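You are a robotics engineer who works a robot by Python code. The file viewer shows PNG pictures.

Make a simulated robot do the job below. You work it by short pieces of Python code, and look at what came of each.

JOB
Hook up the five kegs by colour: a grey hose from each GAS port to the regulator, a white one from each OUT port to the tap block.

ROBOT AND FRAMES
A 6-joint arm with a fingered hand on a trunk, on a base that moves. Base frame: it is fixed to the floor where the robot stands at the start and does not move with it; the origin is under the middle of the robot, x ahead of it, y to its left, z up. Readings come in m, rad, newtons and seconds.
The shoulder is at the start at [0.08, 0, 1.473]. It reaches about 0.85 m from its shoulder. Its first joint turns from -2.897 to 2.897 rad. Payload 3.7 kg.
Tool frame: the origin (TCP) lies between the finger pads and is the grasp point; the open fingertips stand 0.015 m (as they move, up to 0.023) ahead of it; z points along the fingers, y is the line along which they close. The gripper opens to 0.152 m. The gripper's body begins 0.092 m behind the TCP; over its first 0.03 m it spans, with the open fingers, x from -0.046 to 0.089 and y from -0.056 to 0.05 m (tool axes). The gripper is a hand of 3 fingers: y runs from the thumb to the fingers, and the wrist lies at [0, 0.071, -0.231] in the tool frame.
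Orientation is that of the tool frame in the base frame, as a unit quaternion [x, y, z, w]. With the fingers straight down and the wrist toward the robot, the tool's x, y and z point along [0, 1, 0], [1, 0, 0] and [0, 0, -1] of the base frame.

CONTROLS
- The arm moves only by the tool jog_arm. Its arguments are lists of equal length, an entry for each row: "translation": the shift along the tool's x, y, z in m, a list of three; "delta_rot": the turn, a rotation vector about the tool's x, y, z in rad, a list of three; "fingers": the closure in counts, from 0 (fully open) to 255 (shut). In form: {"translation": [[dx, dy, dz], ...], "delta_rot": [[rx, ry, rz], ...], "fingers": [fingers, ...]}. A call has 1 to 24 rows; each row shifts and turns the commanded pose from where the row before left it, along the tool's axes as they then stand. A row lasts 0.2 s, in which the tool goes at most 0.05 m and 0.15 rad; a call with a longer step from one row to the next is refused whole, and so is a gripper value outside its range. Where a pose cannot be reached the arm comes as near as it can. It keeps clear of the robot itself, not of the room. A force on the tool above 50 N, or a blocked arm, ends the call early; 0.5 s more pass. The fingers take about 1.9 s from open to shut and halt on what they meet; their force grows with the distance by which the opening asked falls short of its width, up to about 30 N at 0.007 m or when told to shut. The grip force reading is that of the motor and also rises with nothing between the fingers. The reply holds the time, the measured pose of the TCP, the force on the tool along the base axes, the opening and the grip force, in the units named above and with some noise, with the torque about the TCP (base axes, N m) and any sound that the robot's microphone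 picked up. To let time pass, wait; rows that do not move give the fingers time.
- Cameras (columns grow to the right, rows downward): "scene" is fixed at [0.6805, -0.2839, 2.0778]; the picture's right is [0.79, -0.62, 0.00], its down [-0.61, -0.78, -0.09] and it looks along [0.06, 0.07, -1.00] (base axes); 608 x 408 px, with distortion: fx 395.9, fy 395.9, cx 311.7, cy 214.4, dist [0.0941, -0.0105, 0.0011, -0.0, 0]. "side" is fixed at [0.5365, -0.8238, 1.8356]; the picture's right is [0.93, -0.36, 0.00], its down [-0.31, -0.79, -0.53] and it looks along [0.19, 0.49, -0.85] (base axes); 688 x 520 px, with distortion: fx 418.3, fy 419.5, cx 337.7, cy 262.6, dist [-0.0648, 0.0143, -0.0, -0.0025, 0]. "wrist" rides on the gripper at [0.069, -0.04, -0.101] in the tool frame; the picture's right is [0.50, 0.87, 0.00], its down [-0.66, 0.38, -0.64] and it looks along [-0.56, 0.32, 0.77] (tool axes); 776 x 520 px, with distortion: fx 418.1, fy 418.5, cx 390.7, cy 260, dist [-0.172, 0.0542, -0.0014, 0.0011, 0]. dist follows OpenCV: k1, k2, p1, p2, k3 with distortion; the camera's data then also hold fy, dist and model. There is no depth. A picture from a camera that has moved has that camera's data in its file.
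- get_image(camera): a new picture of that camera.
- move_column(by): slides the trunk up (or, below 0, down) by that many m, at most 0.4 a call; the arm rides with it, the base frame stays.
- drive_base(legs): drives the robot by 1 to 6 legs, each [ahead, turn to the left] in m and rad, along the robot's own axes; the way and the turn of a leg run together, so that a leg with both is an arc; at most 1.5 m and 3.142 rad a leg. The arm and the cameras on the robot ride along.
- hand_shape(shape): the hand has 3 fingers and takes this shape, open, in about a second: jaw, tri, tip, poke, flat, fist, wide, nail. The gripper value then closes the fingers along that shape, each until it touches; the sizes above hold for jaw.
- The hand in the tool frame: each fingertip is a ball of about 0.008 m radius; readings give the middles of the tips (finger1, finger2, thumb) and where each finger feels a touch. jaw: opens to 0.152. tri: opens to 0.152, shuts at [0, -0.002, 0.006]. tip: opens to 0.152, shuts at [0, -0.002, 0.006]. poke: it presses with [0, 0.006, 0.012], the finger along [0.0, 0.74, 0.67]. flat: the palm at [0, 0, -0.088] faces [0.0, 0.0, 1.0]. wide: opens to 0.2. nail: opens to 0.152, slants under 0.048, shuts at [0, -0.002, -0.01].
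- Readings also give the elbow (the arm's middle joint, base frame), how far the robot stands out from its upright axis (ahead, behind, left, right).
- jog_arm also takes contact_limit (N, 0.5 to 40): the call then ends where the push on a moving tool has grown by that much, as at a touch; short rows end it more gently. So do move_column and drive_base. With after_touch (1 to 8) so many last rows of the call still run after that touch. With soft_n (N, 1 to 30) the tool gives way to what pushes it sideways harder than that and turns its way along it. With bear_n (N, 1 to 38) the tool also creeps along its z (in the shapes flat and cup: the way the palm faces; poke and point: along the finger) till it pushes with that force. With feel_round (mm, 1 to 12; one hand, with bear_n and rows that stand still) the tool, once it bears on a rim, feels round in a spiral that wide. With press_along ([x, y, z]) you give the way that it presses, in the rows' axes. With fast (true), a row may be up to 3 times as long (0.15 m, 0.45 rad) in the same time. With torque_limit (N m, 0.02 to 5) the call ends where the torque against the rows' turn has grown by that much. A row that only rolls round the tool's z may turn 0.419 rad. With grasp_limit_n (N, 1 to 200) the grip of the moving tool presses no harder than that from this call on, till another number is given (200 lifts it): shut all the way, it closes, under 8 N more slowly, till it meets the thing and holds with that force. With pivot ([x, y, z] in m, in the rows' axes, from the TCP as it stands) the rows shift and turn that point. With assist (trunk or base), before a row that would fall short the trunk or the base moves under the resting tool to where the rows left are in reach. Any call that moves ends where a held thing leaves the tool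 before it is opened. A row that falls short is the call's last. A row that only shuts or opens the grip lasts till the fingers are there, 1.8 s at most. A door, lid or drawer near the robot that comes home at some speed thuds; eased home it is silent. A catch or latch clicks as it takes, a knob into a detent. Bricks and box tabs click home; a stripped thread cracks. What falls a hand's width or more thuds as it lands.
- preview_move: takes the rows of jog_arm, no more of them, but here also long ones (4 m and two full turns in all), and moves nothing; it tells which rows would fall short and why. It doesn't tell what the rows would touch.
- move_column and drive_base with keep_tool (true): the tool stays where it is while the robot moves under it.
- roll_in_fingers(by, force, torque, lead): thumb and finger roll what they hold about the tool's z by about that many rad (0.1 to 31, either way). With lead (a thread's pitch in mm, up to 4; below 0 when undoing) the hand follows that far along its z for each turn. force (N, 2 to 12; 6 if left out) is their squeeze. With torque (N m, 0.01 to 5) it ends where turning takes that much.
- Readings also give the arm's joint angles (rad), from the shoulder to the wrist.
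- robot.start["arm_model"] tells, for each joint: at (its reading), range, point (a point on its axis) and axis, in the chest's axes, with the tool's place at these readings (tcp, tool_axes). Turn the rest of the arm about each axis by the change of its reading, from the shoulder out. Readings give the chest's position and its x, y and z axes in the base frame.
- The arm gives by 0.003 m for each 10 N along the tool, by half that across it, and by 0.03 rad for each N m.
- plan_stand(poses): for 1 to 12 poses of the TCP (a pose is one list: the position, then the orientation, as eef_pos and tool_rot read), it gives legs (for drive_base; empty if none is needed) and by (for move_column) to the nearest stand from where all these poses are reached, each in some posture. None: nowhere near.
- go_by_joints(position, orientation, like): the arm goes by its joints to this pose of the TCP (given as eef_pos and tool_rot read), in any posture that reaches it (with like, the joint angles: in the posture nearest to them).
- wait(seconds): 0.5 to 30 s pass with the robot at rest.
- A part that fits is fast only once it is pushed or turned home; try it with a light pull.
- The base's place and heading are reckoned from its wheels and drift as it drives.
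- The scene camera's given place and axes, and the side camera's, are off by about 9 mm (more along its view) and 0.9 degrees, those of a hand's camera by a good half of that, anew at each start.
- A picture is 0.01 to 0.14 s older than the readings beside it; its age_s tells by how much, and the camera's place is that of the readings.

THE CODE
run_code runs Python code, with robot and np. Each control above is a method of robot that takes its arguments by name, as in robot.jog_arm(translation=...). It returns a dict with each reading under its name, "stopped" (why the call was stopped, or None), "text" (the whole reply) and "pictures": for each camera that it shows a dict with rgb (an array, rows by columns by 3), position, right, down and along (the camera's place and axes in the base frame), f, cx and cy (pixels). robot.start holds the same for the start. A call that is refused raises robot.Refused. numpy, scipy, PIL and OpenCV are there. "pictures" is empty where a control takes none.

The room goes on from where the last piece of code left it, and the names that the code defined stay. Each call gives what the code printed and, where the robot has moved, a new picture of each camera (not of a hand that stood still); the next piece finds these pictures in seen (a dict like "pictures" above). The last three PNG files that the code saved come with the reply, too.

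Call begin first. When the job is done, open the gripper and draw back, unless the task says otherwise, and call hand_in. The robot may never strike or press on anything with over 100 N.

Request:
begin()

```text
The code runs in /workdir/runs/start0.
time: 0.0
eef_pos: [0.4986, -0.0195, 0.9023]
tool_rot: [0.707, 0.707, 0.0, 0.0]
wrist_force: [0.6, -0.4, 0.4]
wrist_torque: [0.0, 0.01, -0.01]
opening: 0.1517
grip_force: 0.1
shape: jaw
fingertips: [[0.0729, 0.0416, 0.006], [-0.0725, 0.0421, 0.0065], [0.0004, -0.0838, 0.0063]]
joint angles: [0.042, 0.698, 0.0, 0.614, -0.03, -2.011, -0.045]
elbow: [0.3265, -0.0109, 1.2348]
trunk travel left (down, up): [-0.833, 0.007]
robot x, y, heading: [0.001, 0.0009, 0.001]
stands out: [0.622, 0.268, 0.304, 0.304]
chest position: [-0.0006, -0.0001, 1.4732]
chest axes: [[1.0, 0.0, 0.0], [0.0, 1.0, 0.0], [0.0, 0.0, 1.0]]
at 0 s; pictures: scene, wrist, side
```

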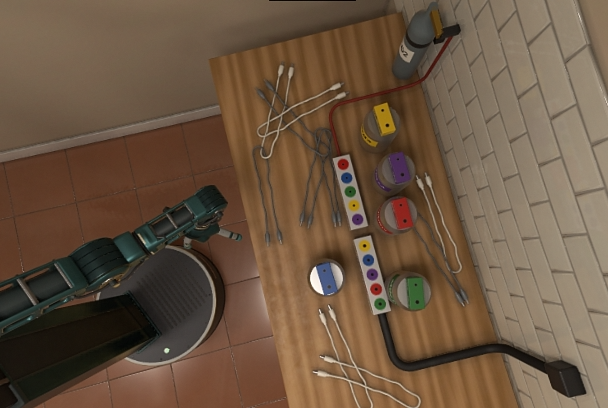

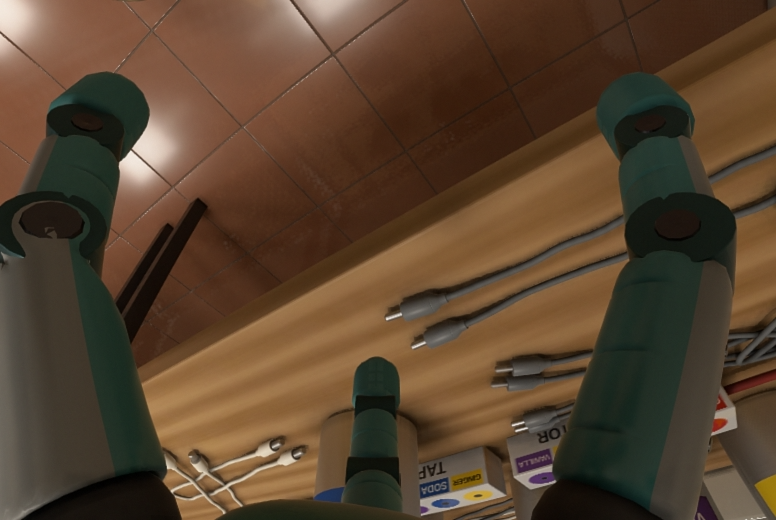

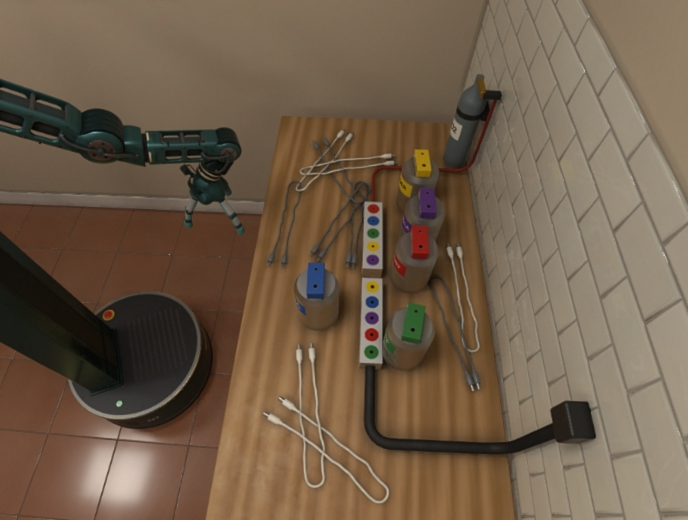

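```python
import numpy as np, cv2, time
from PIL import Image
print(robot.start.keys())
print(robot.start['arm_model'])
P=robot.start['pictures']
for k,v in P.items():
    print(k,{a:b for a,b in v.items() if a!='rgb'})
def crop(img,x0,y0,x1,y1,s,name):
    im=cv2.resize(img[y0:y1,x0:x1],None,fx=s,fy=s,interpolation=cv2.INTER_CUBIC)
    Image.fromarray(im).save(name)
crop(P['scene']['rgb'],200,0,520,408,3.5,'a.png')
crop(P['side']['rgb'],230,70,530,510,3.2,'b.png')
```

```text
dict_keys(['stopped', 'text', 'time', 'eef_pos', 'tool_rot', 'wrist_force', 'wrist_torque', 'opening', 'grip_force', 'shape', 'fingertips', 'joint angles', 'elbow', 'trunk travel left (down, up)', 'robot x, y, heading', 'stands out', 'chest position', 'chest axes', 'pictures', 'arm_model'])
{'at': [0.04189, 0.69883, 0.0, 0.61348, -0.02985, -2.0101, -0.04468], 'range': [[-2.86234, 2.86234], [-1.15192, 2.16421], [0.0, 0.0], [0.03491, 2.56563], [-2.86234, 2.86234], [-2.00713, 0.95993], [-3.00197, 3.00197]], 'point': [[0.0799, 0.0, 0.0983], [0.0799, 0.0, 0.0001], [0.1458, -0.0028, -0.0783], [0.3261, -0.0103, -0.2387], [0.3981, -0.0133, -0.294], [0.57, -0.0206, -0.3395], [0.525, -0.0206, -0.3931]], 'axis': [[0.0, 0.0, -1.0], [-0.0419, -0.9991, 0.0], [0.0, 0.0, 0.0], [-0.0419, -0.9991, 0.0], [0.9659, -0.0405, -0.2556], [-0.0343, -0.999, 0.0289], [-0.6429, -0.0001, -0.7659]], 'slides': [False, False, False, False, False, False, False], 'tcp': [0.4992, -0.0206, -0.57], 'tool_axes': [[0.0, 1.0, -0.0001], [1.0, 0.0, -0.0002], [-0.0002, -0.0001, -1.0]]}
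scene {'position': array([ 0.6805, -0.2839,  2.0778]), 'right': array([ 0.7882, -0.6154,  0.    ]), 'down': array([-0.6127, -0.7848, -0.0928]), 'along': array([ 0.0571,  0.0731, -0.9957]), 'f': 395.9, 'cx': 311.7, 'cy': 214.4, 'fy': 395.9, 'dist': array([ 0.0941, -0.0105,  0.0011, -0.    ,  0.    ]), 'model': 'radial', 'age_s': 0.111}
wrist {'position': array([0.4605, 0.0475, 1.0031]), 'right': array([ 8.663e-01,  4.995e-01, -2.000e-04]), 'down': array([ 0.3818, -0.6619,  0.6451]), 'along': array([ 0.3222, -0.5588, -0.7641]), 'f': 418.1, 'cx': 390.7, 'cy': 260.0, 'fy': 418.5, 'dist': array([-0.172 ,  0.0542, -0.0014,  0.0011,  0.    ]), 'model': 'radial', 'age_s': 0.114}
side {'position': array([ 0.5365, -0.8238,  1.8356]), 'right': array([ 0.9321, -0.3621,  0.    ]), 'down': array([-0.307 , -0.7901, -0.5305]), 'along': array([ 0.1921,  0.4945, -0.8477]), 'f': 418.3, 'cx': 337.7, 'cy': 262.6, 'fy': 419.5, 'dist': array([-0.0648,  0.0143, -0.    , -0.0025,  0.    ]), 'model': 'radial', 'age_s': 0.113}
at 0 s; pictures: a.png, b.png
```

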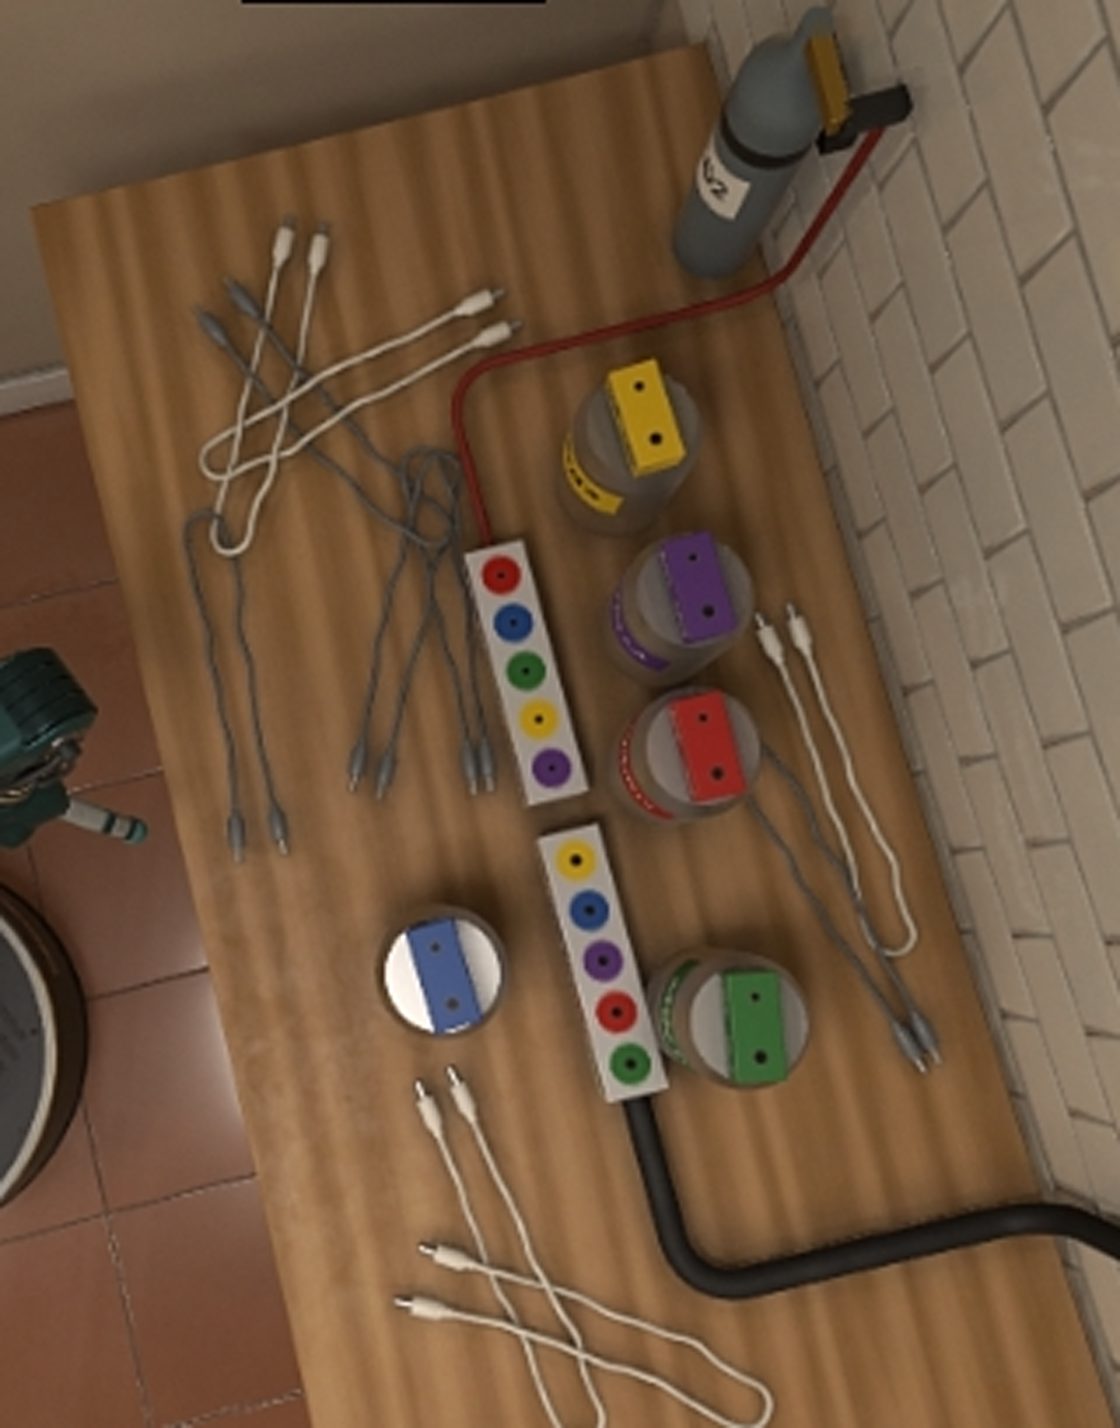

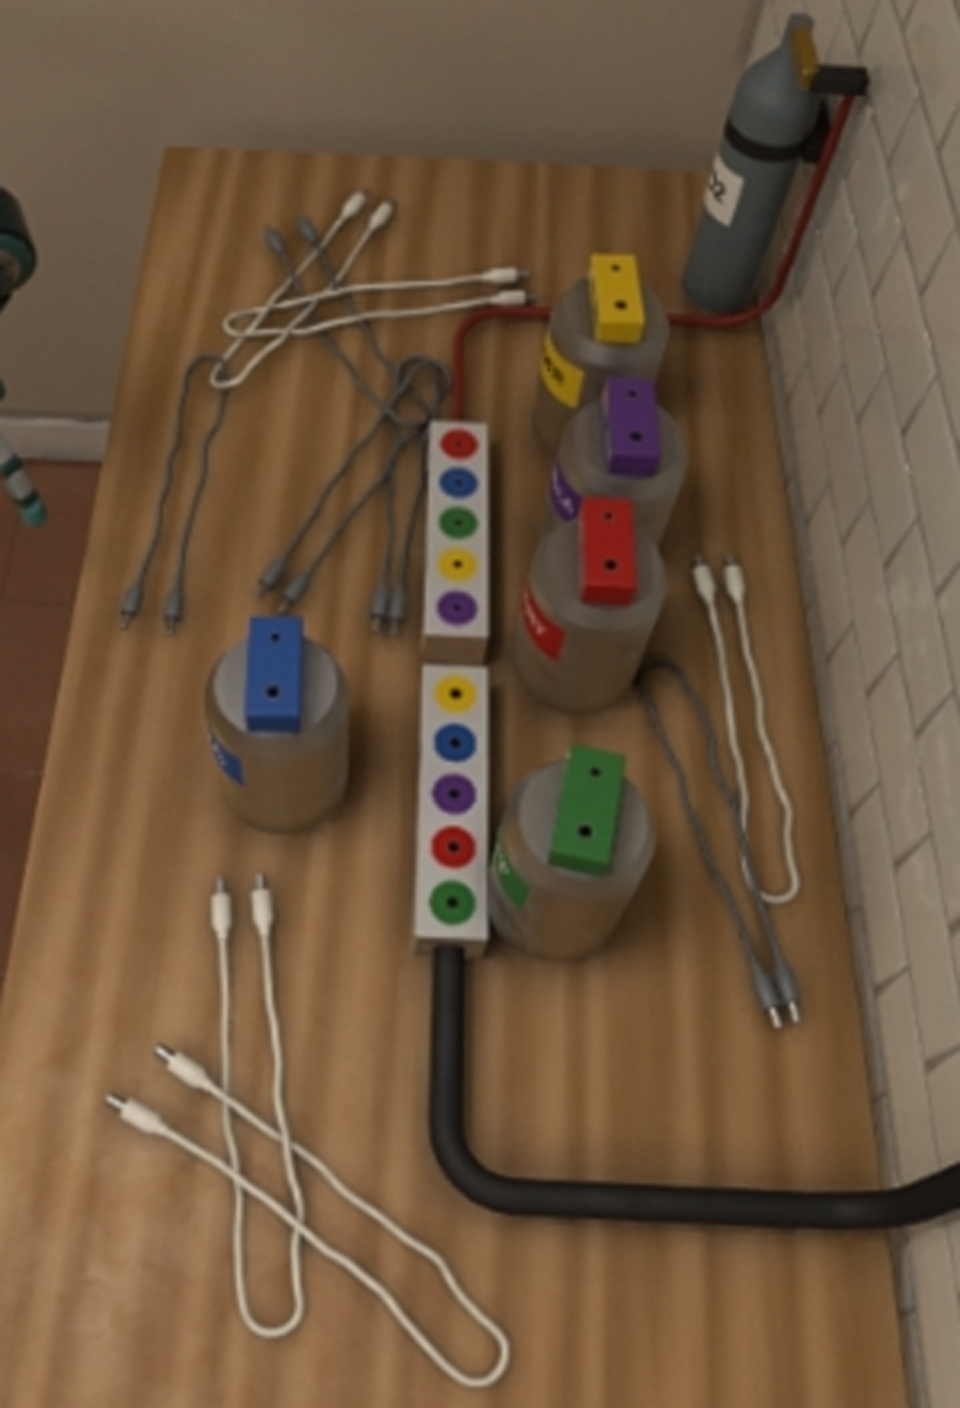

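```python
from scipy.spatial.transform import Rotation as Rot
np.set_printoptions(precision=4,suppress=True,linewidth=150)
def Kof(c): return np.array([[c['f'],0,c['cx']],[0,c['fy'],c['cy']],[0,0,1.]])
def Rof(c):
    R=np.array([c['right'],c['down'],c['along']]).T
    u,s,vt=np.linalg.svd(R); return u@vt
def ray(c,uv):
    n=cv2.undistortPointsIter(np.array([[uv]],float),Kof(c),np.array(c['dist'],float),None,None,(cv2.TERM_CRITERIA_COUNT|cv2.TERM_CRITERIA_EPS,50,1e-10))[0,0]
    d=Rof(c)@np.array([n[0],n[1],1.]); return np.array(c['position'],float),d/np.linalg.norm(d)
def proj(c,X):
    X=np.atleast_2d(np.array(X,float))
    Y=(X-c['position'])@Rof(c)
    return cv2.projectPoints(Y,np.zeros(3),np.zeros(3),Kof(c),np.array(c['dist'],float))[0][:,0].squeeze()
def tri(*obs):
    A=np.zeros((3,3));b=np.zeros(3);rs=[]
    for c,uv in obs:
        o,d=ray(c,uv);M=np.eye(3)-np.outer(d,d);A+=M;b+=M@o;rs.append((o,M))
    X=np.linalg.solve(A,b)
    return X,max(np.linalg.norm(M@(X-o)) for o,M in rs)
def onz(c,uv,z):
    o,d=ray(c,uv);return o+d*(z-o[2])/d[2]
sa=lambda x,y:(200+(x+.5)/3.5-.5,(y+.5)/3.5-.5)
sb=lambda x,y:(230+(x+.5)/3.2-.5,70+(y+.5)/3.2-.5)
F={'Rred':((501,575),(459,443)),'Rblue':((513,623),(458,482)),'Rgreen':((526,671),(458,522)),'Ryellow':((539,719),(457,564)),'Rpurple':((552,768),(456,607)),
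'Tyellow':((576,860),(455,693)),'Tblue':((590,910),(455,742)),'Tpurple':((603,960),(454,793)),'Tred':((617,1012),(453,847)),'Tgreen':((631,1064),(452,902)),
'Y1':((639,386),(616,268)),'Y2':((656,439),(621,305)),'P1':((693,557),(632,394)),'P2':((708,611),(636,437)),'R1':((703,718),(608,516)),'R2':((717,773),(610,565)),
'G1':((755,997),(595,772)),'G2':((760,1057),(585,831)),'B1':((435,947),(275,637)),'B2':((452,1003),(272,692)),
'corner':((33,207),(165,148)),'w1':((421,1083),(221,880)),'w2':((452,1069),(261,876)),'g1':((239,860),(124,627)),'g2':((284,852),(170,632)),'g3':((923,1070),(777,1024)),'w3':((396,1301),(107,1099)),'w4':((502,291),(527,273)),'w5':((759,617),(698,557))}
F0={}
for k,(a,b) in F.items():
    X,e=tri((P['scene'],sa(*a)),(P['side'],sb(*b)));F0[k]=X;print(k,X,round(e,4))
```

```text
Rred [ 0.9178 -0.1322  0.8849] 0.0014
Rblue [ 0.8998 -0.1716  0.8829] 0.0017
Rgreen [ 0.8825 -0.2116  0.882 ] 0.0019
Ryellow [ 0.8649 -0.2512  0.8802] 0.0025
Rpurple [ 0.8467 -0.2914  0.8804] 0.0029
Tyellow [ 0.8133 -0.3661  0.8784] 0.0032
Tblue [ 0.7959 -0.4066  0.8778] 0.0034
Tpurple [ 0.778  -0.4464  0.8762] 0.0036
Tred [ 0.7596 -0.4875  0.8759] 0.0039
Tgreen [ 0.7414 -0.5279  0.8767] 0.0042
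Y1 [ 1.0702 -0.0986  1.0176] 0.0004
Y2 [ 1.0541 -0.1395  1.017 ] 0.0
P1 [ 1.0185 -0.2295  1.0137] 0.0008
P2 [ 1.0013 -0.2696  1.0119] 0.0009
R1 [ 0.9446 -0.3318  1.0128] 0.0017
R2 [ 0.9266 -0.3714  1.0103] 0.0019
G1 [ 0.8405 -0.5195  1.0088] 0.003
G2 [ 0.815  -0.5557  1.0085] 0.0031
B1 [ 0.6724 -0.3424  1.0141] 0.0031
B2 [ 0.6562 -0.3831  1.0124] 0.0037
corner [0.7966 0.3947 0.8561] 0.0025
w1 [ 0.5881 -0.4358  0.8435] 0.0049
w2 [ 0.6175 -0.4433  0.8424] 0.004
g1 [ 0.5813 -0.1849  0.843 ] 0.0036
g2 [ 0.6171 -0.2038  0.8423] 0.0035
g3 [ 0.9406 -0.6928  0.8323] 0.0041
w3 [ 0.4595 -0.5641  0.8434] 0.0057
w4 [1.0889 0.0764 0.8499] 0.0003
w5 [ 1.0848 -0.2995  0.8409] 0.0012
at 0 s; pictures: none, as the robot has not moved
```

```python
def still(f,n=1,**k): return robot.jog_arm(translation=[[0,0,0]]*n,delta_rot=[[0,0,0]]*n,fingers=[f]*n,**k)
ims=[]
for sh in ['jaw','tri','tip','nail']:
    r=robot.hand_shape(shape=sh)
    print(sh)
    for f in [0,128,180,200,220,235,255]:
        r=still(f,2)
        print(f,r['opening'],r['grip_force'],r['fingertips'])
        if f==220: ims.append(robot.get_image(camera='wrist')['pictures']['wrist']['rgb'])
    still(0,2)
print(r['text'])
Image.fromarray(np.vstack([np.hstack(ims[:2]),np.hstack(ims[2:])])).save('a.png')
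```

```text
jaw
0 0.1517 0.0 [[0.0729, 0.0416, 0.006], [-0.0725, 0.0421, 0.0065], [0.0004, -0.0838, 0.0063]]
128 0.0746 0.0 [[0.039, 0.0233, 0.0062], [-0.039, 0.0237, 0.0063], [0.0009, -0.0455, 0.0058]]
180 0.0429 0.1 [[0.025, 0.0135, 0.0062], [-0.0244, 0.013, 0.0052], [0.0001, -0.0297, 0.0064]]
200 0.0327 0.1 [[0.0209, 0.012, 0.0058], [-0.0213, 0.0123, 0.0066], [-0.0009, -0.0241, 0.0062]]
220 0.0202 0.1 [[0.0145, 0.0084, 0.0049], [-0.0141, 0.0076, 0.0049], [0.0005, -0.0168, 0.0052]]
235 0.0108 0.0 [[0.0086, 0.0041, 0.0042], [-0.008, 0.0043, 0.0041], [-0.0003, -0.0098, 0.0039]]
255 0.0002 29.7 [[0.0049, 0.0029, 0.0063], [-0.0048, 0.0031, 0.0051], [0.001, -0.0056, 0.0062]]
tri
0 0.15 0.1 [[0.072, 0.0423, 0.0061], [-0.0716, 0.0416, 0.0064], [0.0001, -0.0852, 0.0057]]
128 0.0754 0.1 [[0.039, 0.0226, 0.0059], [-0.0384, 0.0221, 0.0061], [-0.0003, -0.0461, 0.0059]]
180 0.0445 0.0 [[0.0249, 0.0148, 0.0066], [-0.0249, 0.0152, 0.006], [0.0002, -0.03, 0.0059]]
200 0.03 0.0 [[0.0182, 0.0094, 0.0054], [-0.0179, 0.0104, 0.0052], [-0.0004, -0.0227, 0.0062]]
220 0.0197 0.0 [[0.0163, 0.0091, 0.0059], [-0.0163, 0.0093, 0.0063], [0.0002, -0.0184, 0.0067]]
235 0.0121 0.0 [[0.0116, 0.006, 0.0057], [-0.0109, 0.0062, 0.0059], [-0.0001, -0.0125, 0.0052]]
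255 0.0 29.8 [[0.0049, 0.0041, 0.0055], [-0.0048, 0.0038, 0.0055], [0.0002, -0.0061, 0.007]]
tip
0 0.1509 0.1 [[0.0729, 0.0423, 0.0056], [-0.0736, 0.0419, 0.006], [-0.0002, -0.0829, 0.0055]]
128 0.0754 0.1 [[0.0396, 0.0236, 0.0062], [-0.0396, 0.023, 0.0063], [0.0005, -0.0452, 0.0059]]
180 0.0445 0.1 [[0.0268, 0.015, 0.0062], [-0.0257, 0.0144, 0.0061], [-0.0003, -0.0295, 0.006]]
200 0.0342 0.0 [[0.0206, 0.0124, 0.0059], [-0.0208, 0.0127, 0.0058], [-0.0003, -0.0243, 0.0061]]
220 0.0213 0.1 [[0.015, 0.0088, 0.0048], [-0.0149, 0.009, 0.0054], [0.0002, -0.0175, 0.006]]
235 0.0103 0.0 [[0.0103, 0.006, 0.0049], [-0.01, 0.0056, 0.0048], [-0.0004, -0.0114, 0.0062]]
255 0.0003 29.5 [[0.0051, 0.0029, 0.0059], [-0.0056, 0.0029, 0.0058], [-0.0002, -0.0065, 0.006]]
nail
0 0.1507 0.0 [[0.0712, 0.0422, 0.0058], [-0.0712, 0.0413, 0.0062], [-0.0004, -0.0856, 0.006]]
128 0.0749 0.0 [[0.0388, 0.0231, 0.0061], [-0.0389, 0.0226, 0.0057], [-0.0008, -0.0454, 0.0061]]
180 0.0466 0.0 [[0.0264, 0.0143, -0.0103], [-0.0266, 0.015, -0.0105], [-0.0002, -0.0313, -0.0084]]
200 0.0313 0.2 [[0.021, 0.0122, -0.0097], [-0.0206, 0.012, -0.01], [0.0, -0.0235, -0.0098]]
220 0.0196 0.0 [[0.0145, 0.0086, -0.0098], [-0.0143, 0.0091, -0.0106], [-0.0002, -0.0195, -0.0101]]
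235 0.0108 0.2 [[0.0108, 0.0077, -0.0096], [-0.0111, 0.0067, -0.0102], [0.0003, -0.0137, -0.0095]]
255 0.0 30.0 [[0.0058, 0.0037, -0.0101], [-0.0063, 0.0038, -0.0097], [-0.0001, -0.0061, -0.0096]]
time: 44.5
eef_pos: [0.4986, -0.0195, 0.9023]
tool_rot: [0.707, 0.707, 0.0, 0.0]
wrist_force: [0.2, -0.4, 0.6]
mean force: [-0.02, 0.17, 0.17]
wrist_torque: [0.01, 0.01, 0.0]
opening: 0.0
grip_force: 30.0
shape: nail
fingertips: [[0.0058, 0.0037, -0.0101], [-0.0063, 0.0038, -0.0097], [-0.0001, -0.0061, -0.0096]]
joint angles: [0.042, 0.698, 0.0, 0.614, -0.03, -2.011, -0.045]
elbow: [0.3265, -0.0109, 1.2348]
joints allow a turn about the tool's z of: [2.967, -2.967]
trunk travel left (down, up): [-0.833, 0.007]
robot x, y, heading: [0.001, 0.0009, 0.001]
stands out: [0.622, 0.268, 0.304, 0.304]
chest position: [-0.0006, -0.0001, 1.4732]
chest axes: [[1.0, 0.0, 0.0], [0.0, 1.0, 0.0], [0.0, 0.0, 1.0]]
at 46 s; pictures: scene, wrist, side, a.png
```

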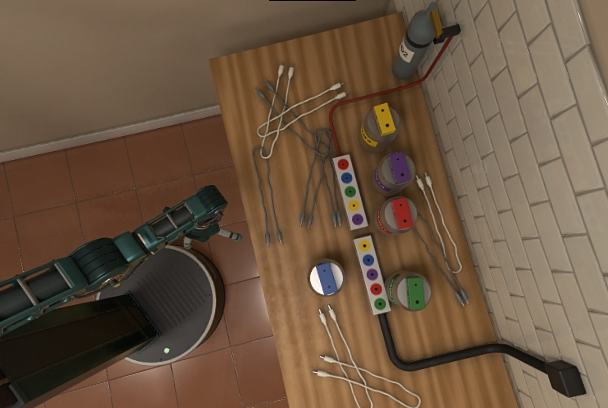

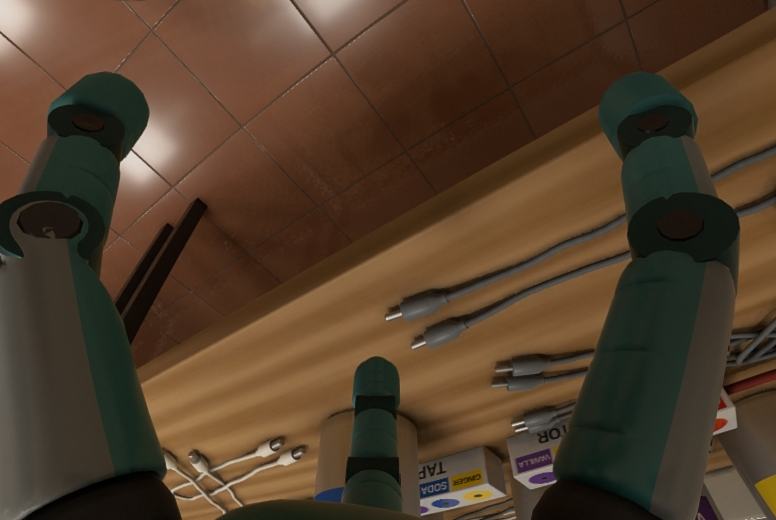

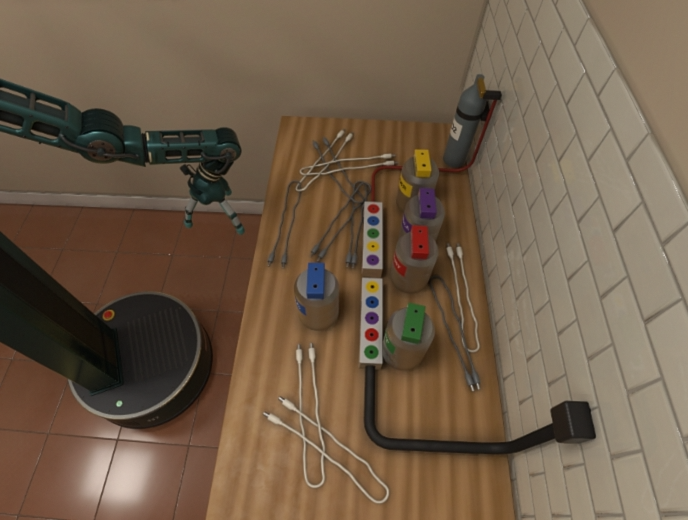

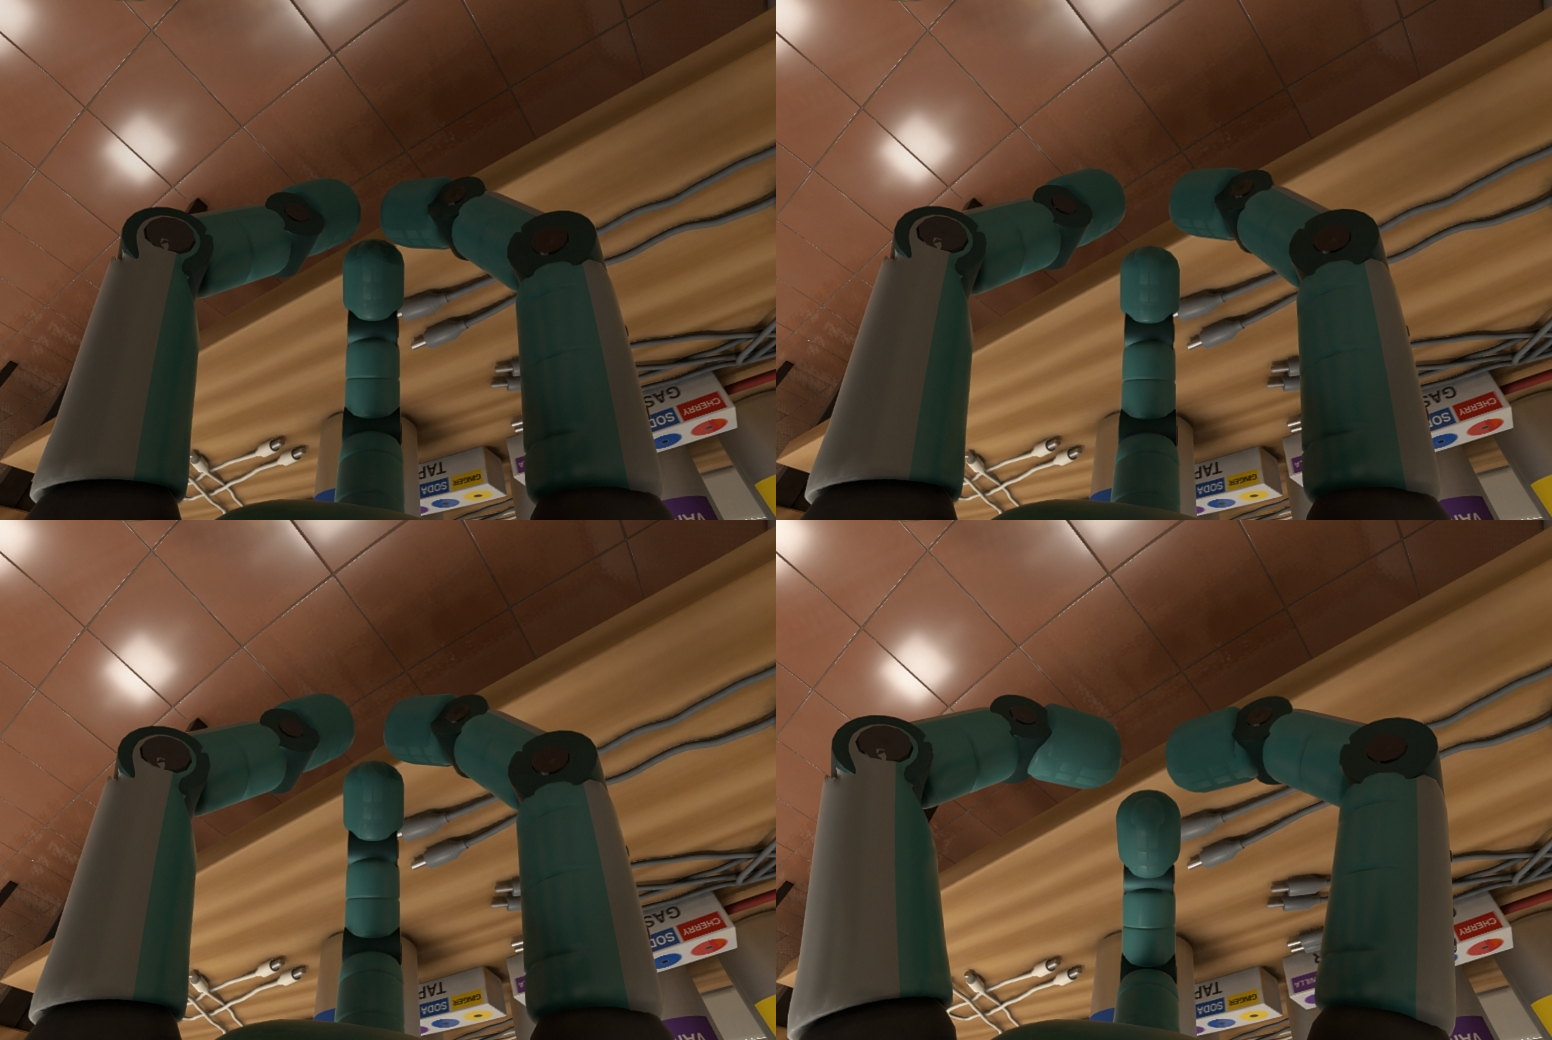

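```python
src=r'''
AM=robot.start['arm_model']
JI=[0,1,3,4,5,6]
Q0=np.array(AM['at'])[JI]; JP=np.array(AM['point'])[JI]; JA=np.array(AM['axis'])[JI]; JA=JA/np.linalg.norm(JA,axis=1)[:,None]
JR=np.array(AM['range'])[JI]
T0p=np.array(AM['tcp']); T0R=Rot.from_matrix(np.array(AM['tool_axes']).T).as_matrix()
def unit(v): v=np.array(v,float); return v/np.linalg.norm(v)
def rv(v): return cv2.Rodrigues(np.array(v,float).reshape(3,1))[0]
def lg(R): return Rot.from_matrix(R).as_rotvec()
def fk(q,full=False):
    R=np.eye(3);t=np.zeros(3);ax=[];pt=[]
    for i in range(6):
        ax.append(R@JA[i]);pt.append(R@JP[i]+t)
        Ri=rv(JA[i]*(q[i]-Q0[i]));t=t+R@(JP[i]-Ri@JP[i]);R=R@Ri
    p=R@T0p+t
    return (p,R@T0R,np.array(ax),np.array(pt)) if full else (p,R@T0R)
def ik(p,R,q,it=40):
    q=np.array(q,float)
    for _ in range(it):
        pp,RR,ax,pt=fk(q,True)
        e=np.r_[p-pp,0.3*lg(R@RR.T)]
        if np.linalg.norm(e)<2e-5: break
        J=np.vstack([np.cross(ax,pp-pt).T,0.3*ax.T])
        dq=J.T@np.linalg.solve(J@J.T+1e-5*np.eye(6),e)
        m=np.abs(dq).max()
        q=np.clip(q+dq*min(1,0.4/m),JR[:,0],JR[:,1])
    return q,np.linalg.norm(e)
def margin(q): return np.minimum(q-JR[:,0],JR[:,1]-q)
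class S: pass
st=S(); st.f=0
def upd(r):
    st.r=r; st.p=np.array(r['eef_pos']); st.R=Rot.from_quat(r['tool_rot']).as_matrix()
    st.q=np.array(r['joint angles'])[JI]; st.cp=np.array(r['chest position']); st.cR=np.array(r['chest axes']).T
    st.base=np.array(r['robot x, y, heading'])
    if r.get('stopped'): print('STOPPED:',r['stopped'])
    for l in r['text'].split('\n'):
        if any(w in l.lower() for w in ['sound','heard','click','thud','short']): print('  >>',l)
    return r
HD=-0.42
U=np.array([np.cos(HD),np.sin(HD),0]);V=np.array([-np.sin(HD),np.cos(HD),0]);Z=np.array([0,0,1.]);TB=np.array([U,V,Z]).T
def W(u,v,z): return TB@np.array([u,v,z],float)
def T(p): return np.array(p)@TB
def rows(p0,R0,wps,step=0.04,rstep=0.12):
    tr=[];dr=[];ps=[]
    for p1,R1 in wps:
        w=lg(R0.T@R1);n=max(1,int(np.ceil(max(np.linalg.norm(p1-p0)/step,np.linalg.norm(w)/rstep))))
        for i in range(n):
            Ri=R0@rv(w*i/n);tr.append((Ri.T@(p1-p0)/n).tolist());dr.append((w/n).tolist());ps.append((p0+(p1-p0)*(i+1)/n,R0@rv(w*(i+1)/n)))
        p0,R0=p1,R1
    return tr,dr,ps
def check(ps,q=None,cp=None,cR=None):
    q=st.q if q is None else q; cp=st.cp if cp is None else cp; cR=st.cR if cR is None else cR
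    mm=9;jump=0;emax=0
    for p,R in ps:
        q2,e=ik(cR.T@(p-cp),cR.T@R,q);jump=max(jump,np.abs(q2-q).max());q=q2;mm=min(mm,margin(q).min());emax=max(emax,e)
    return q,mm,jump,emax
def path(wps,step=0.04,rstep=0.12,f=None,force=False,**k):
    if f is not None: st.f=f
    wps=[(np.array(p,float),R) for p,R in wps]
    tr,dr,ps=rows(st.p,st.R,wps,step,rstep)
    q,mm,jump,e=check(ps)
    if (e>0.003 or jump>0.9) and not force: raise Exception('path not ok q=%s margin %.2f jump %.2f err %.4f'%(q,mm,jump,e))
    for i in range(0,len(tr),24):
        r=upd(robot.jog_arm(translation=tr[i:i+24],delta_rot=dr[i:i+24],fingers=[st.f]*len(tr[i:i+24]),**k))
        if r['stopped']: break
    return r
def go(p=None,R=None,**k): return path([(st.p if p is None else p,st.R if R is None else R)],**k)
def grip(f,n=2,**k):
    st.f=f; return upd(still(f,n,**k))
def pic(c='wrist'):
    r=upd(robot.get_image(camera=c)) if False else robot.get_image(camera=c)
    return r['pictures'][c]
def show():
    r=st.r;print('uvz',T(st.p),'z-axis',T(st.R[:,2]),'y-axis',T(st.R[:,1]),'q',st.q,'F',r['wrist_force'],'open',r['opening'],'gf',r['grip_force'],'chest',T(st.cp))
def save(im,name='a.png',s=1):
    if s!=1: im=cv2.resize(im,None,fx=s,fy=s,interpolation=cv2.INTER_CUBIC)
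    Image.fromarray(im).save(name)
'''
exec(src); open('lib1.py','w').write(src)
upd(robot.hand_shape(shape='jaw'))
show()
print(fk(st.q)[0]+st.cp,st.p)
for k,v in F0.items(): print(k,T(v))
r=go(st.p+np.array([0.0,0,0.0]))
print(robot.get_image(camera='wrist').keys())
crop(P['side']['rgb'],0,60,260,440,3,'a.png')
```

```text
uvz [0.4632 0.1855 0.9022] z-axis [ 0.  0. -1.] y-axis [0.9131 0.4078 0.    ] q [ 0.042  0.698  0.614 -0.03  -2.011 -0.045] F [-0.2, -0.1, -0.4] open 0.1513 gf 0.0 chest [-0.0005 -0.0003  1.4732]
[ 0.4981 -0.0207  0.903 ] [ 0.4986 -0.0195  0.9022]
Rred [0.892  0.2536 0.8849]
Rblue [0.8916 0.2102 0.8829]
Rgreen [0.8921 0.1666 0.882 ]
Ryellow [0.8921 0.1233 0.8802]
Rpurple [0.8919 0.0791 0.8804]
Tyellow [ 0.8919 -0.0026  0.8784]
Tblue [ 0.8925 -0.0468  0.8778]
Tpurple [ 0.8924 -0.0904  0.8762]
Tred [ 0.8923 -0.1354  0.8759]
Tgreen [ 0.8922 -0.1797  0.8767]
Y1 [1.0174 0.3463 1.0176]
Y2 [1.0194 0.3024 1.017 ]
P1 [1.0235 0.2057 1.0137]
P2 [1.0242 0.1621 1.0119]
R1 [0.9978 0.0822 1.0128]
R2 [0.9975 0.0387 1.0103]
G1 [ 0.9793 -0.1316  1.0088]
G2 [ 0.9708 -0.1751  1.0085]
B1 [ 0.7536 -0.0384  1.0141]
B2 [ 0.7554 -0.0823  1.0124]
corner [0.5664 0.6852 0.8561]
w1 [ 0.7147 -0.1581  0.8435]
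w2 [ 0.7446 -0.153   0.8424]
g1 [0.6062 0.0682 0.843 ]
g2 [0.6466 0.0655 0.8423]
g3 [ 1.1414 -0.2491  0.8323]
w3 [ 0.6496 -0.3277  0.8434]
w4 [0.9631 0.5138 0.8499]
w5 [1.1126 0.1688 0.8409]
dict_keys(['stopped', 'text', 'taken', 'pictures'])
at 47 s; pictures: scene, wrist, side, a.png
```

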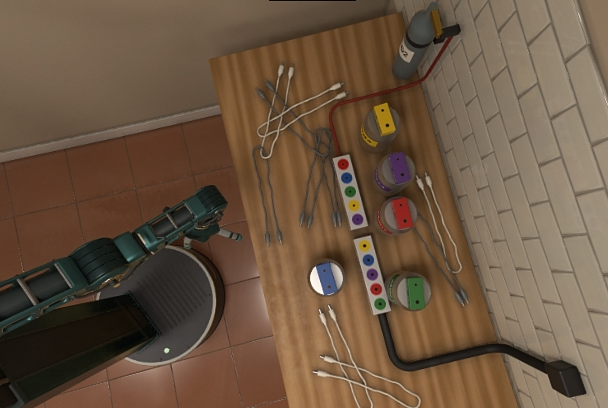

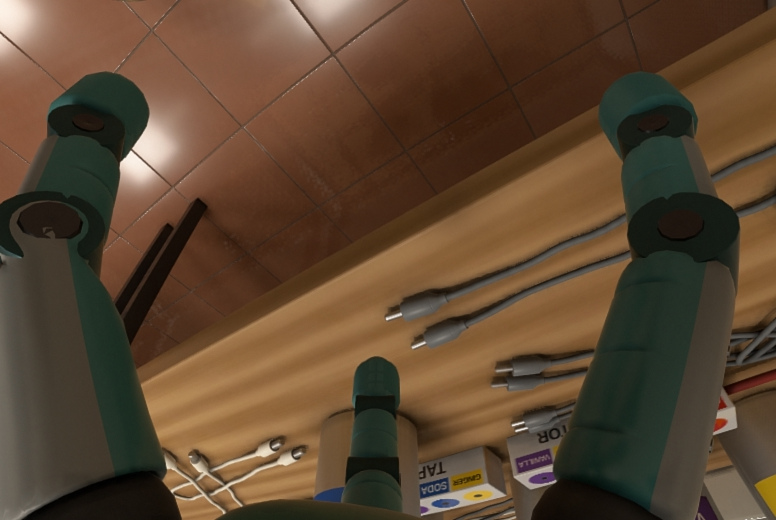

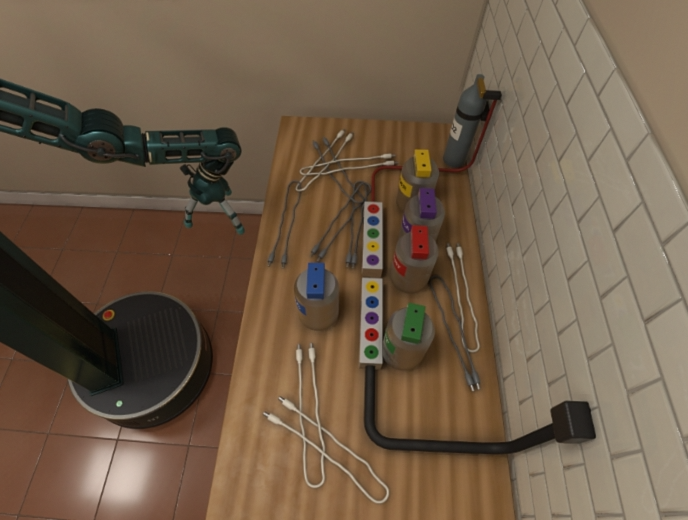

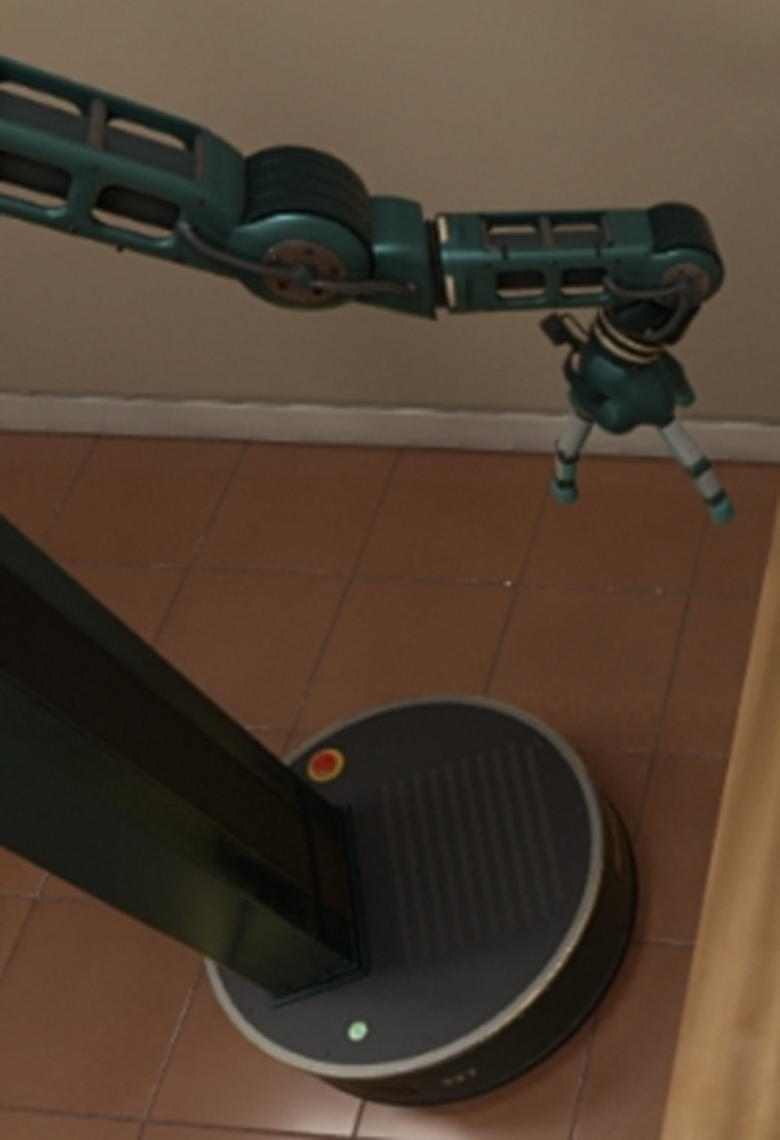

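```python
src=r'''
_p,_R,_ax,_pt=fk(np.zeros(6),True)
R00=_R.copy()
SH=np.array([0.08,0,0.])
def _wc():
    A=np.zeros((3,3));b=np.zeros(3)
    for i in (3,4,5):
        M=np.eye(3)-np.outer(_ax[i],_ax[i]);A+=M;b+=M@_pt[i]
    return np.linalg.solve(A,b)
WC0=_wc(); WT=R00.T@(WC0-_p)
EL0=_pt[2].copy()
L1=np.hypot(EL0[0]-0.08,EL0[2]);A1=np.arctan2(EL0[0]-0.08,-EL0[2]);L2=np.hypot(*(WC0-EL0)[[0,2]]);A2=np.arctan2((WC0-EL0)[0],-(WC0-EL0)[2])
def Ry_(a): c,s=np.cos(a),np.sin(a); return np.array([[c,0,-s],[0,1,0],[s,0,c]])
def Rz_(a): c,s=np.cos(a),np.sin(a); return np.array([[c,s,0],[-s,c,0],[0,0,1]])
def aik(p,R):
    w=p+R@WT-SH; q1=-np.arctan2(w[1],w[0]); r=np.hypot(w[0],w[1]); d=np.linalg.norm(w)
    c=(d*d-L1*L1-L2*L2)/(2*L1*L2)
    if abs(c)>1: return []
    b=np.arccos(c); th=np.arctan2(r,-w[2])-np.arctan2(L2*np.sin(b),L1+L2*np.cos(b))
    q2=th-A1; q4=b+A1-A2
    M=(Rz_(q1)@Ry_(q2+q4)).T@R@R00.T
    out=[]
    for s in (1,-1):
        q6=s*np.arccos(np.clip(M[2,2],-1,1))
        q5=np.arctan2(s*M[1,2],-s*M[0,2]); q7=np.arctan2(s*M[2,1],s*M[2,0])
        out.append(np.array([q1,q2,q4,q5,q6,q7]))
    return out
def mg(q):
    m=margin(q); m[2]=min(m[2],(q[2]-0.3)); return m.min()
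def best(p,R,cp,cR):
    s=aik(cR.T@(p-cp),cR.T@R)
    if not s: return None,-1
    m=[mg(q) for q in s]; i=int(np.argmax(m)); return s[i],m[i]
def ori(az,el,up):
    # tool z toward azimuth az (deg, table frame), el deg below level; tool direction 'up' (deg in tool xy) is the upper/forward one
    a,e,u=np.radians([az,el,up]);h=np.cos(a)*U+np.sin(a)*V
    z=np.cos(e)*h-np.sin(e)*Z; t=np.sin(e)*h+np.cos(e)*Z; s=np.cross(z,t)
    x=np.cos(u)*t-np.sin(u)*s
    return np.array([x,np.cross(z,x),z]).T
'''
exec(src); open('lib2.py','w').write(src)
print(_ax,WT,L1,L2)
print(aik(st.cR.T@(st.p-st.cp),st.cR.T@st.R),st.q)
q=np.array([.3,.8,1.,.7,-1.,1.2]);print(aik(*fk(q)))
def row(p,fn,cp,angs):
    o=''
    for a in angs:
        q,m=best(p,fn(a),cp,TB); o+= '.' if m<0.03 else ('#' if q[4]<0 else '+')
    return o
angs=range(-180,180,15)
for bu,bz in [(0.40,1.35),(0.5,1.35),(0.5,1.47),(0.55,1.47)]:
    cp=W(bu,0.08,bz);print('base',bu,bz)
    for k in ['Rred','Rpurple','Tgreen','Y1','R1','G2','B1']:
        print('%8s'%k,row(F0[k]+0.03*Z,lambda a:ori(a,90,30),cp,angs))
    for pt in [(0.62,0.09),(0.72,-0.18),(0.75,0.35),(0.96,0.5),(1.12,0.15),(1.14,-0.23)]:
        print(pt,row(W(*pt,0.85),lambda a:ori(a,45,30),cp,angs),row(W(*pt,0.85),lambda a:ori(a,45,-90),cp,angs))
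```

```text
[[ 0.      0.     -1.    ]
 [-0.     -1.      0.    ]
 [-0.     -1.     -0.    ]
 [ 0.      0.     -1.    ]
 [ 0.     -1.      0.0001]
 [ 0.0001 -0.0001 -1.    ]] [ 0.      0.0708 -0.2305] 0.34303165139221736 0.26410979233629983
[array([0.0395, 0.7009, 0.6061, 3.1136, 2.0046, 3.0997]), array([ 0.0395,  0.7009,  0.6061, -0.0279, -2.0046, -0.0419])] [ 0.042  0.698  0.614 -0.03  -2.011 -0.045]
[array([ 0.3001,  0.8004,  0.9995, -2.4414,  0.9999, -1.9417]), array([ 0.3001,  0.8004,  0.9995,  0.7001, -0.9999,  1.1999])]
base 0.4 1.35
    Rred #####..#####............
 Rpurple ####.#####.............#
  Tgreen ##.######...........####
      Y1 ######.#####............
      R1 ####.#####..............
      G2 ##.######............###
      B1 ........................
(0.62, 0.09) ....###...#............. ........................
(0.72, -0.18) #..########........##### ....#####+#####.........
(0.75, 0.35) ....###..########....... ..........#####.#####...
(0.96, 0.5) ...........#####........ .............#++#.......
(1.12, 0.15) .........####........... ...........++++.........
(1.14, -0.23) ........................ ........................
base 0.5 1.35
    Rred ..####.####.............
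 Rpurple ####.####...............
  Tgreen #.#####.............####
      Y1 ..####.####.............
      R1 ..#...#.................
      G2 #..###................##
      B1 ........................
(0.62, 0.09) ........................ ........................
(0.72, -0.18) ..########...........### ....####+####...........
(0.75, 0.35) ....####..########...... ...........#####+####...
(0.96, 0.5) ..........########...... ............#######.....
(1.12, 0.15) .......#########........ .........########.......
(1.14, -0.23) .......####............. .........++++...........
base 0.5 1.47
    Rred ######.#######.........#
 Rpurple ####.######...........##
  Tgreen #.########........######
      Y1 ######.#######..........
      R1 ####.#####.............#
      G2 ##.#####............####
      B1 .....#................#.
(0.62, 0.09) ##########..############ ........................
(0.72, -0.18) ##.#############.....### ...#####.#####..........
(0.75, 0.35) ......####.############. ...........#####+####...
(0.96, 0.5) .............++......... ........................
(1.12, 0.15) .........#####.......... ........................
(1.14, -0.23) ........................ ........................
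base 0.55 1.47
    Rred ######.#######..........
 Rpurple ####.######...........##
  Tgreen #.#######.........######
      Y1 .#####.######...........
      R1 ####.####...............
      G2 #..#####............####
      B1 ........................
(0.62, 0.09) ##########..############ ........................
(0.72, -0.18) #..###############.##### ..#####+#####...........
(0.75, 0.35) #.....####..############ ............##########..
(0.96, 0.5) ............#####....... ...............++.......
(1.12, 0.15) ........#######......... ...........#++#.........
(1.14, -0.23) ........................ ........................
at 47 s; pictures: none, as the robot has not moved
```

```python
R1_=ori(84,70,30)
def Rw(axis,deg): return rv(unit(axis)*np.radians(deg))
Ra=Rw([0,1,0],-20)@st.R
wps=[(np.array([0.55,-0.02,1.0]),Ra),(np.array([0.55,-0.02,1.08]),Rw([0,1,0],-25)@Rw(Z,-85)@st.R),(np.array([0.52,-0.02,1.15]),ori(-80,80,30))]
tr,dr,ps=rows(st.p,st.R,wps)
for i in range(1,len(ps)+1,3): print(check(ps[:i]))
print(check(ps))
```

```text
(array([ 0.0405,  0.5887,  0.9853, -0.0267, -2.0071, -0.0486]), np.float64(0.0), np.float64(0.3712960350751312), np.float64(0.0570389943594182))
(array([ 0.0649,  0.5149,  1.4268,  0.0728, -2.0071,  0.071 ]), np.float64(0.0), np.float64(0.3712960350751312), np.float64(0.10687791119383232))
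(array([ 0.1284,  0.5016,  1.5086,  0.3504, -2.0071,  0.4585]), np.float64(0.0), np.float64(0.3712960350751312), np.float64(0.11172399097315872))
(array([ 0.1779,  0.4701,  1.5927,  0.5836, -2.0071,  0.8322]), np.float64(0.0), np.float64(0.3712960350751312), np.float64(0.11172399097315872))
(array([ 0.2124,  0.4236,  1.6986,  0.7397, -2.0071,  1.1713]), np.float64(0.0), np.float64(0.3712960350751312), np.float64(0.11172399097315872))
(array([ 0.2342,  0.3702,  1.8216,  0.811 , -1.8994,  1.4818]), np.float64(0.0), np.float64(0.3712960350751312), np.float64(0.11172399097315872))
(array([ 0.1741,  0.3603,  1.937 ,  0.6753, -1.8083,  1.8601]), np.float64(0.0), np.float64(0.3712960350751312), np.float64(0.11172399097315872))
(array([ 0.106 ,  0.3856,  2.0022,  0.4789, -1.7745,  2.2198]), np.float64(0.0), np.float64(0.3712960350751312), np.float64(0.11172399097315872))
(array([ 0.0439,  0.4408,  2.0175,  0.2585, -1.8032,  2.5483]), np.float64(0.0), np.float64(0.3712960350751312), np.float64(0.11172399097315872))
(array([-0.0002,  0.5153,  1.9895,  0.0448, -1.8796,  2.8368]), np.float64(0.0), np.float64(0.3712960350751312), np.float64(0.11172399097315872))
(array([-0.0002,  0.5153,  1.9895,  0.0448, -1.8796,  2.8368]), np.float64(0.0), np.float64(0.3712960350751312), np.float64(0.11172399097315872))
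at 47 s; pictures: none, as the robot has not moved
```

```python
src=r'''
def jwps(q1,n=None,q0=None):
    q0=st.q if q0 is None else q0
    n=n or max(2,int(np.abs(q1-q0).max()/0.1)+1)
    out=[]
    for i in range(1,n+1):
        p,R=fk(q0+(q1-q0)*i/n);out.append((st.cp+st.cR@p,st.cR@R))
    return out
'''
exec(src); open('lib2.py','a').write(src)
qa=np.array([0.04,0.75,1.2,0,-1.7,0.0]);qb=np.array([0.0,0.5,2.0,0.0,-1.8,2.5])
wp=jwps(qa)+jwps(qb,q0=qa)
for p,R in wp[::3]: print(T(p),T(R[:,2]))
r=path(wp,step=0.05,rstep=0.15);show();print(r['text'])
```

```text
[0.5082 0.2027 0.9233] [ 0.1451  0.058  -0.9877]
[0.6277 0.2525 1.024 ] [ 0.5483  0.2194 -0.807 ]
[0.6881 0.2695 1.1252] [ 0.7835  0.2479 -0.5698]
[0.6894 0.245  1.1399] [ 0.8377  0.0802 -0.5403]
[0.6823 0.2201 1.1517] [ 0.8426 -0.0862 -0.5315]
[0.6675 0.197  1.16  ] [ 0.8029 -0.2361 -0.5474]
[0.6461 0.1779 1.1645] [ 0.7263 -0.3552 -0.5885]
[0.6198 0.1644 1.1659] [ 0.6236 -0.4318 -0.6516]
[0.5904 0.1577 1.1648] [ 0.5069 -0.458  -0.7303]
[0.5597 0.1584 1.1626] [ 0.3886 -0.4299 -0.815 ]
[0.5294 0.1662 1.1611] [ 0.2802 -0.3486 -0.8944]
uvz [0.5195 0.1706 1.1605] z-axis [ 0.2508 -0.3049 -0.9188] y-axis [-0.6163 -0.7822  0.0913] q [ 0.005  0.499  2.005  0.009 -1.803  2.498] F [-0.1, 0.7, 0.5] open 0.1513 gf 0.1 chest [-0.0006 -0.0003  1.4732]
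time: 55.8
eef_pos: [0.5439, -0.056, 1.1605]
tool_rot: [0.843, -0.499, 0.145, 0.14]
wrist_force: [-0.1, 0.7, 0.5]
wrist_torque: [-0.02, -0.06, 0.02]
opening: 0.1513
grip_force: 0.1
shape: jaw
fingertips: [[0.0731, 0.0421, 0.006], [-0.0722, 0.0422, 0.0061], [-0.0005, -0.084, 0.0057]]
joint angles: [0.005, 0.499, 0.0, 2.005, 0.009, -1.803, 2.498]
elbow: [0.2735, -0.0035, 1.1908]
joints allow a turn about the tool's z of: [0.524, -0.349]
trunk travel left (down, up): [-0.833, 0.007]
robot x, y, heading: [0.001, 0.0009, 0.001]
stands out: [0.632, 0.268, 0.304, 0.304]
chest position: [-0.0007, 0.0, 1.4732]
chest axes: [[1.0, 0.0, 0.0], [0.0, 1.0, -0.0001], [0.0, 0.0001, 1.0]]
at 56 s; pictures: scene, wrist, side
```

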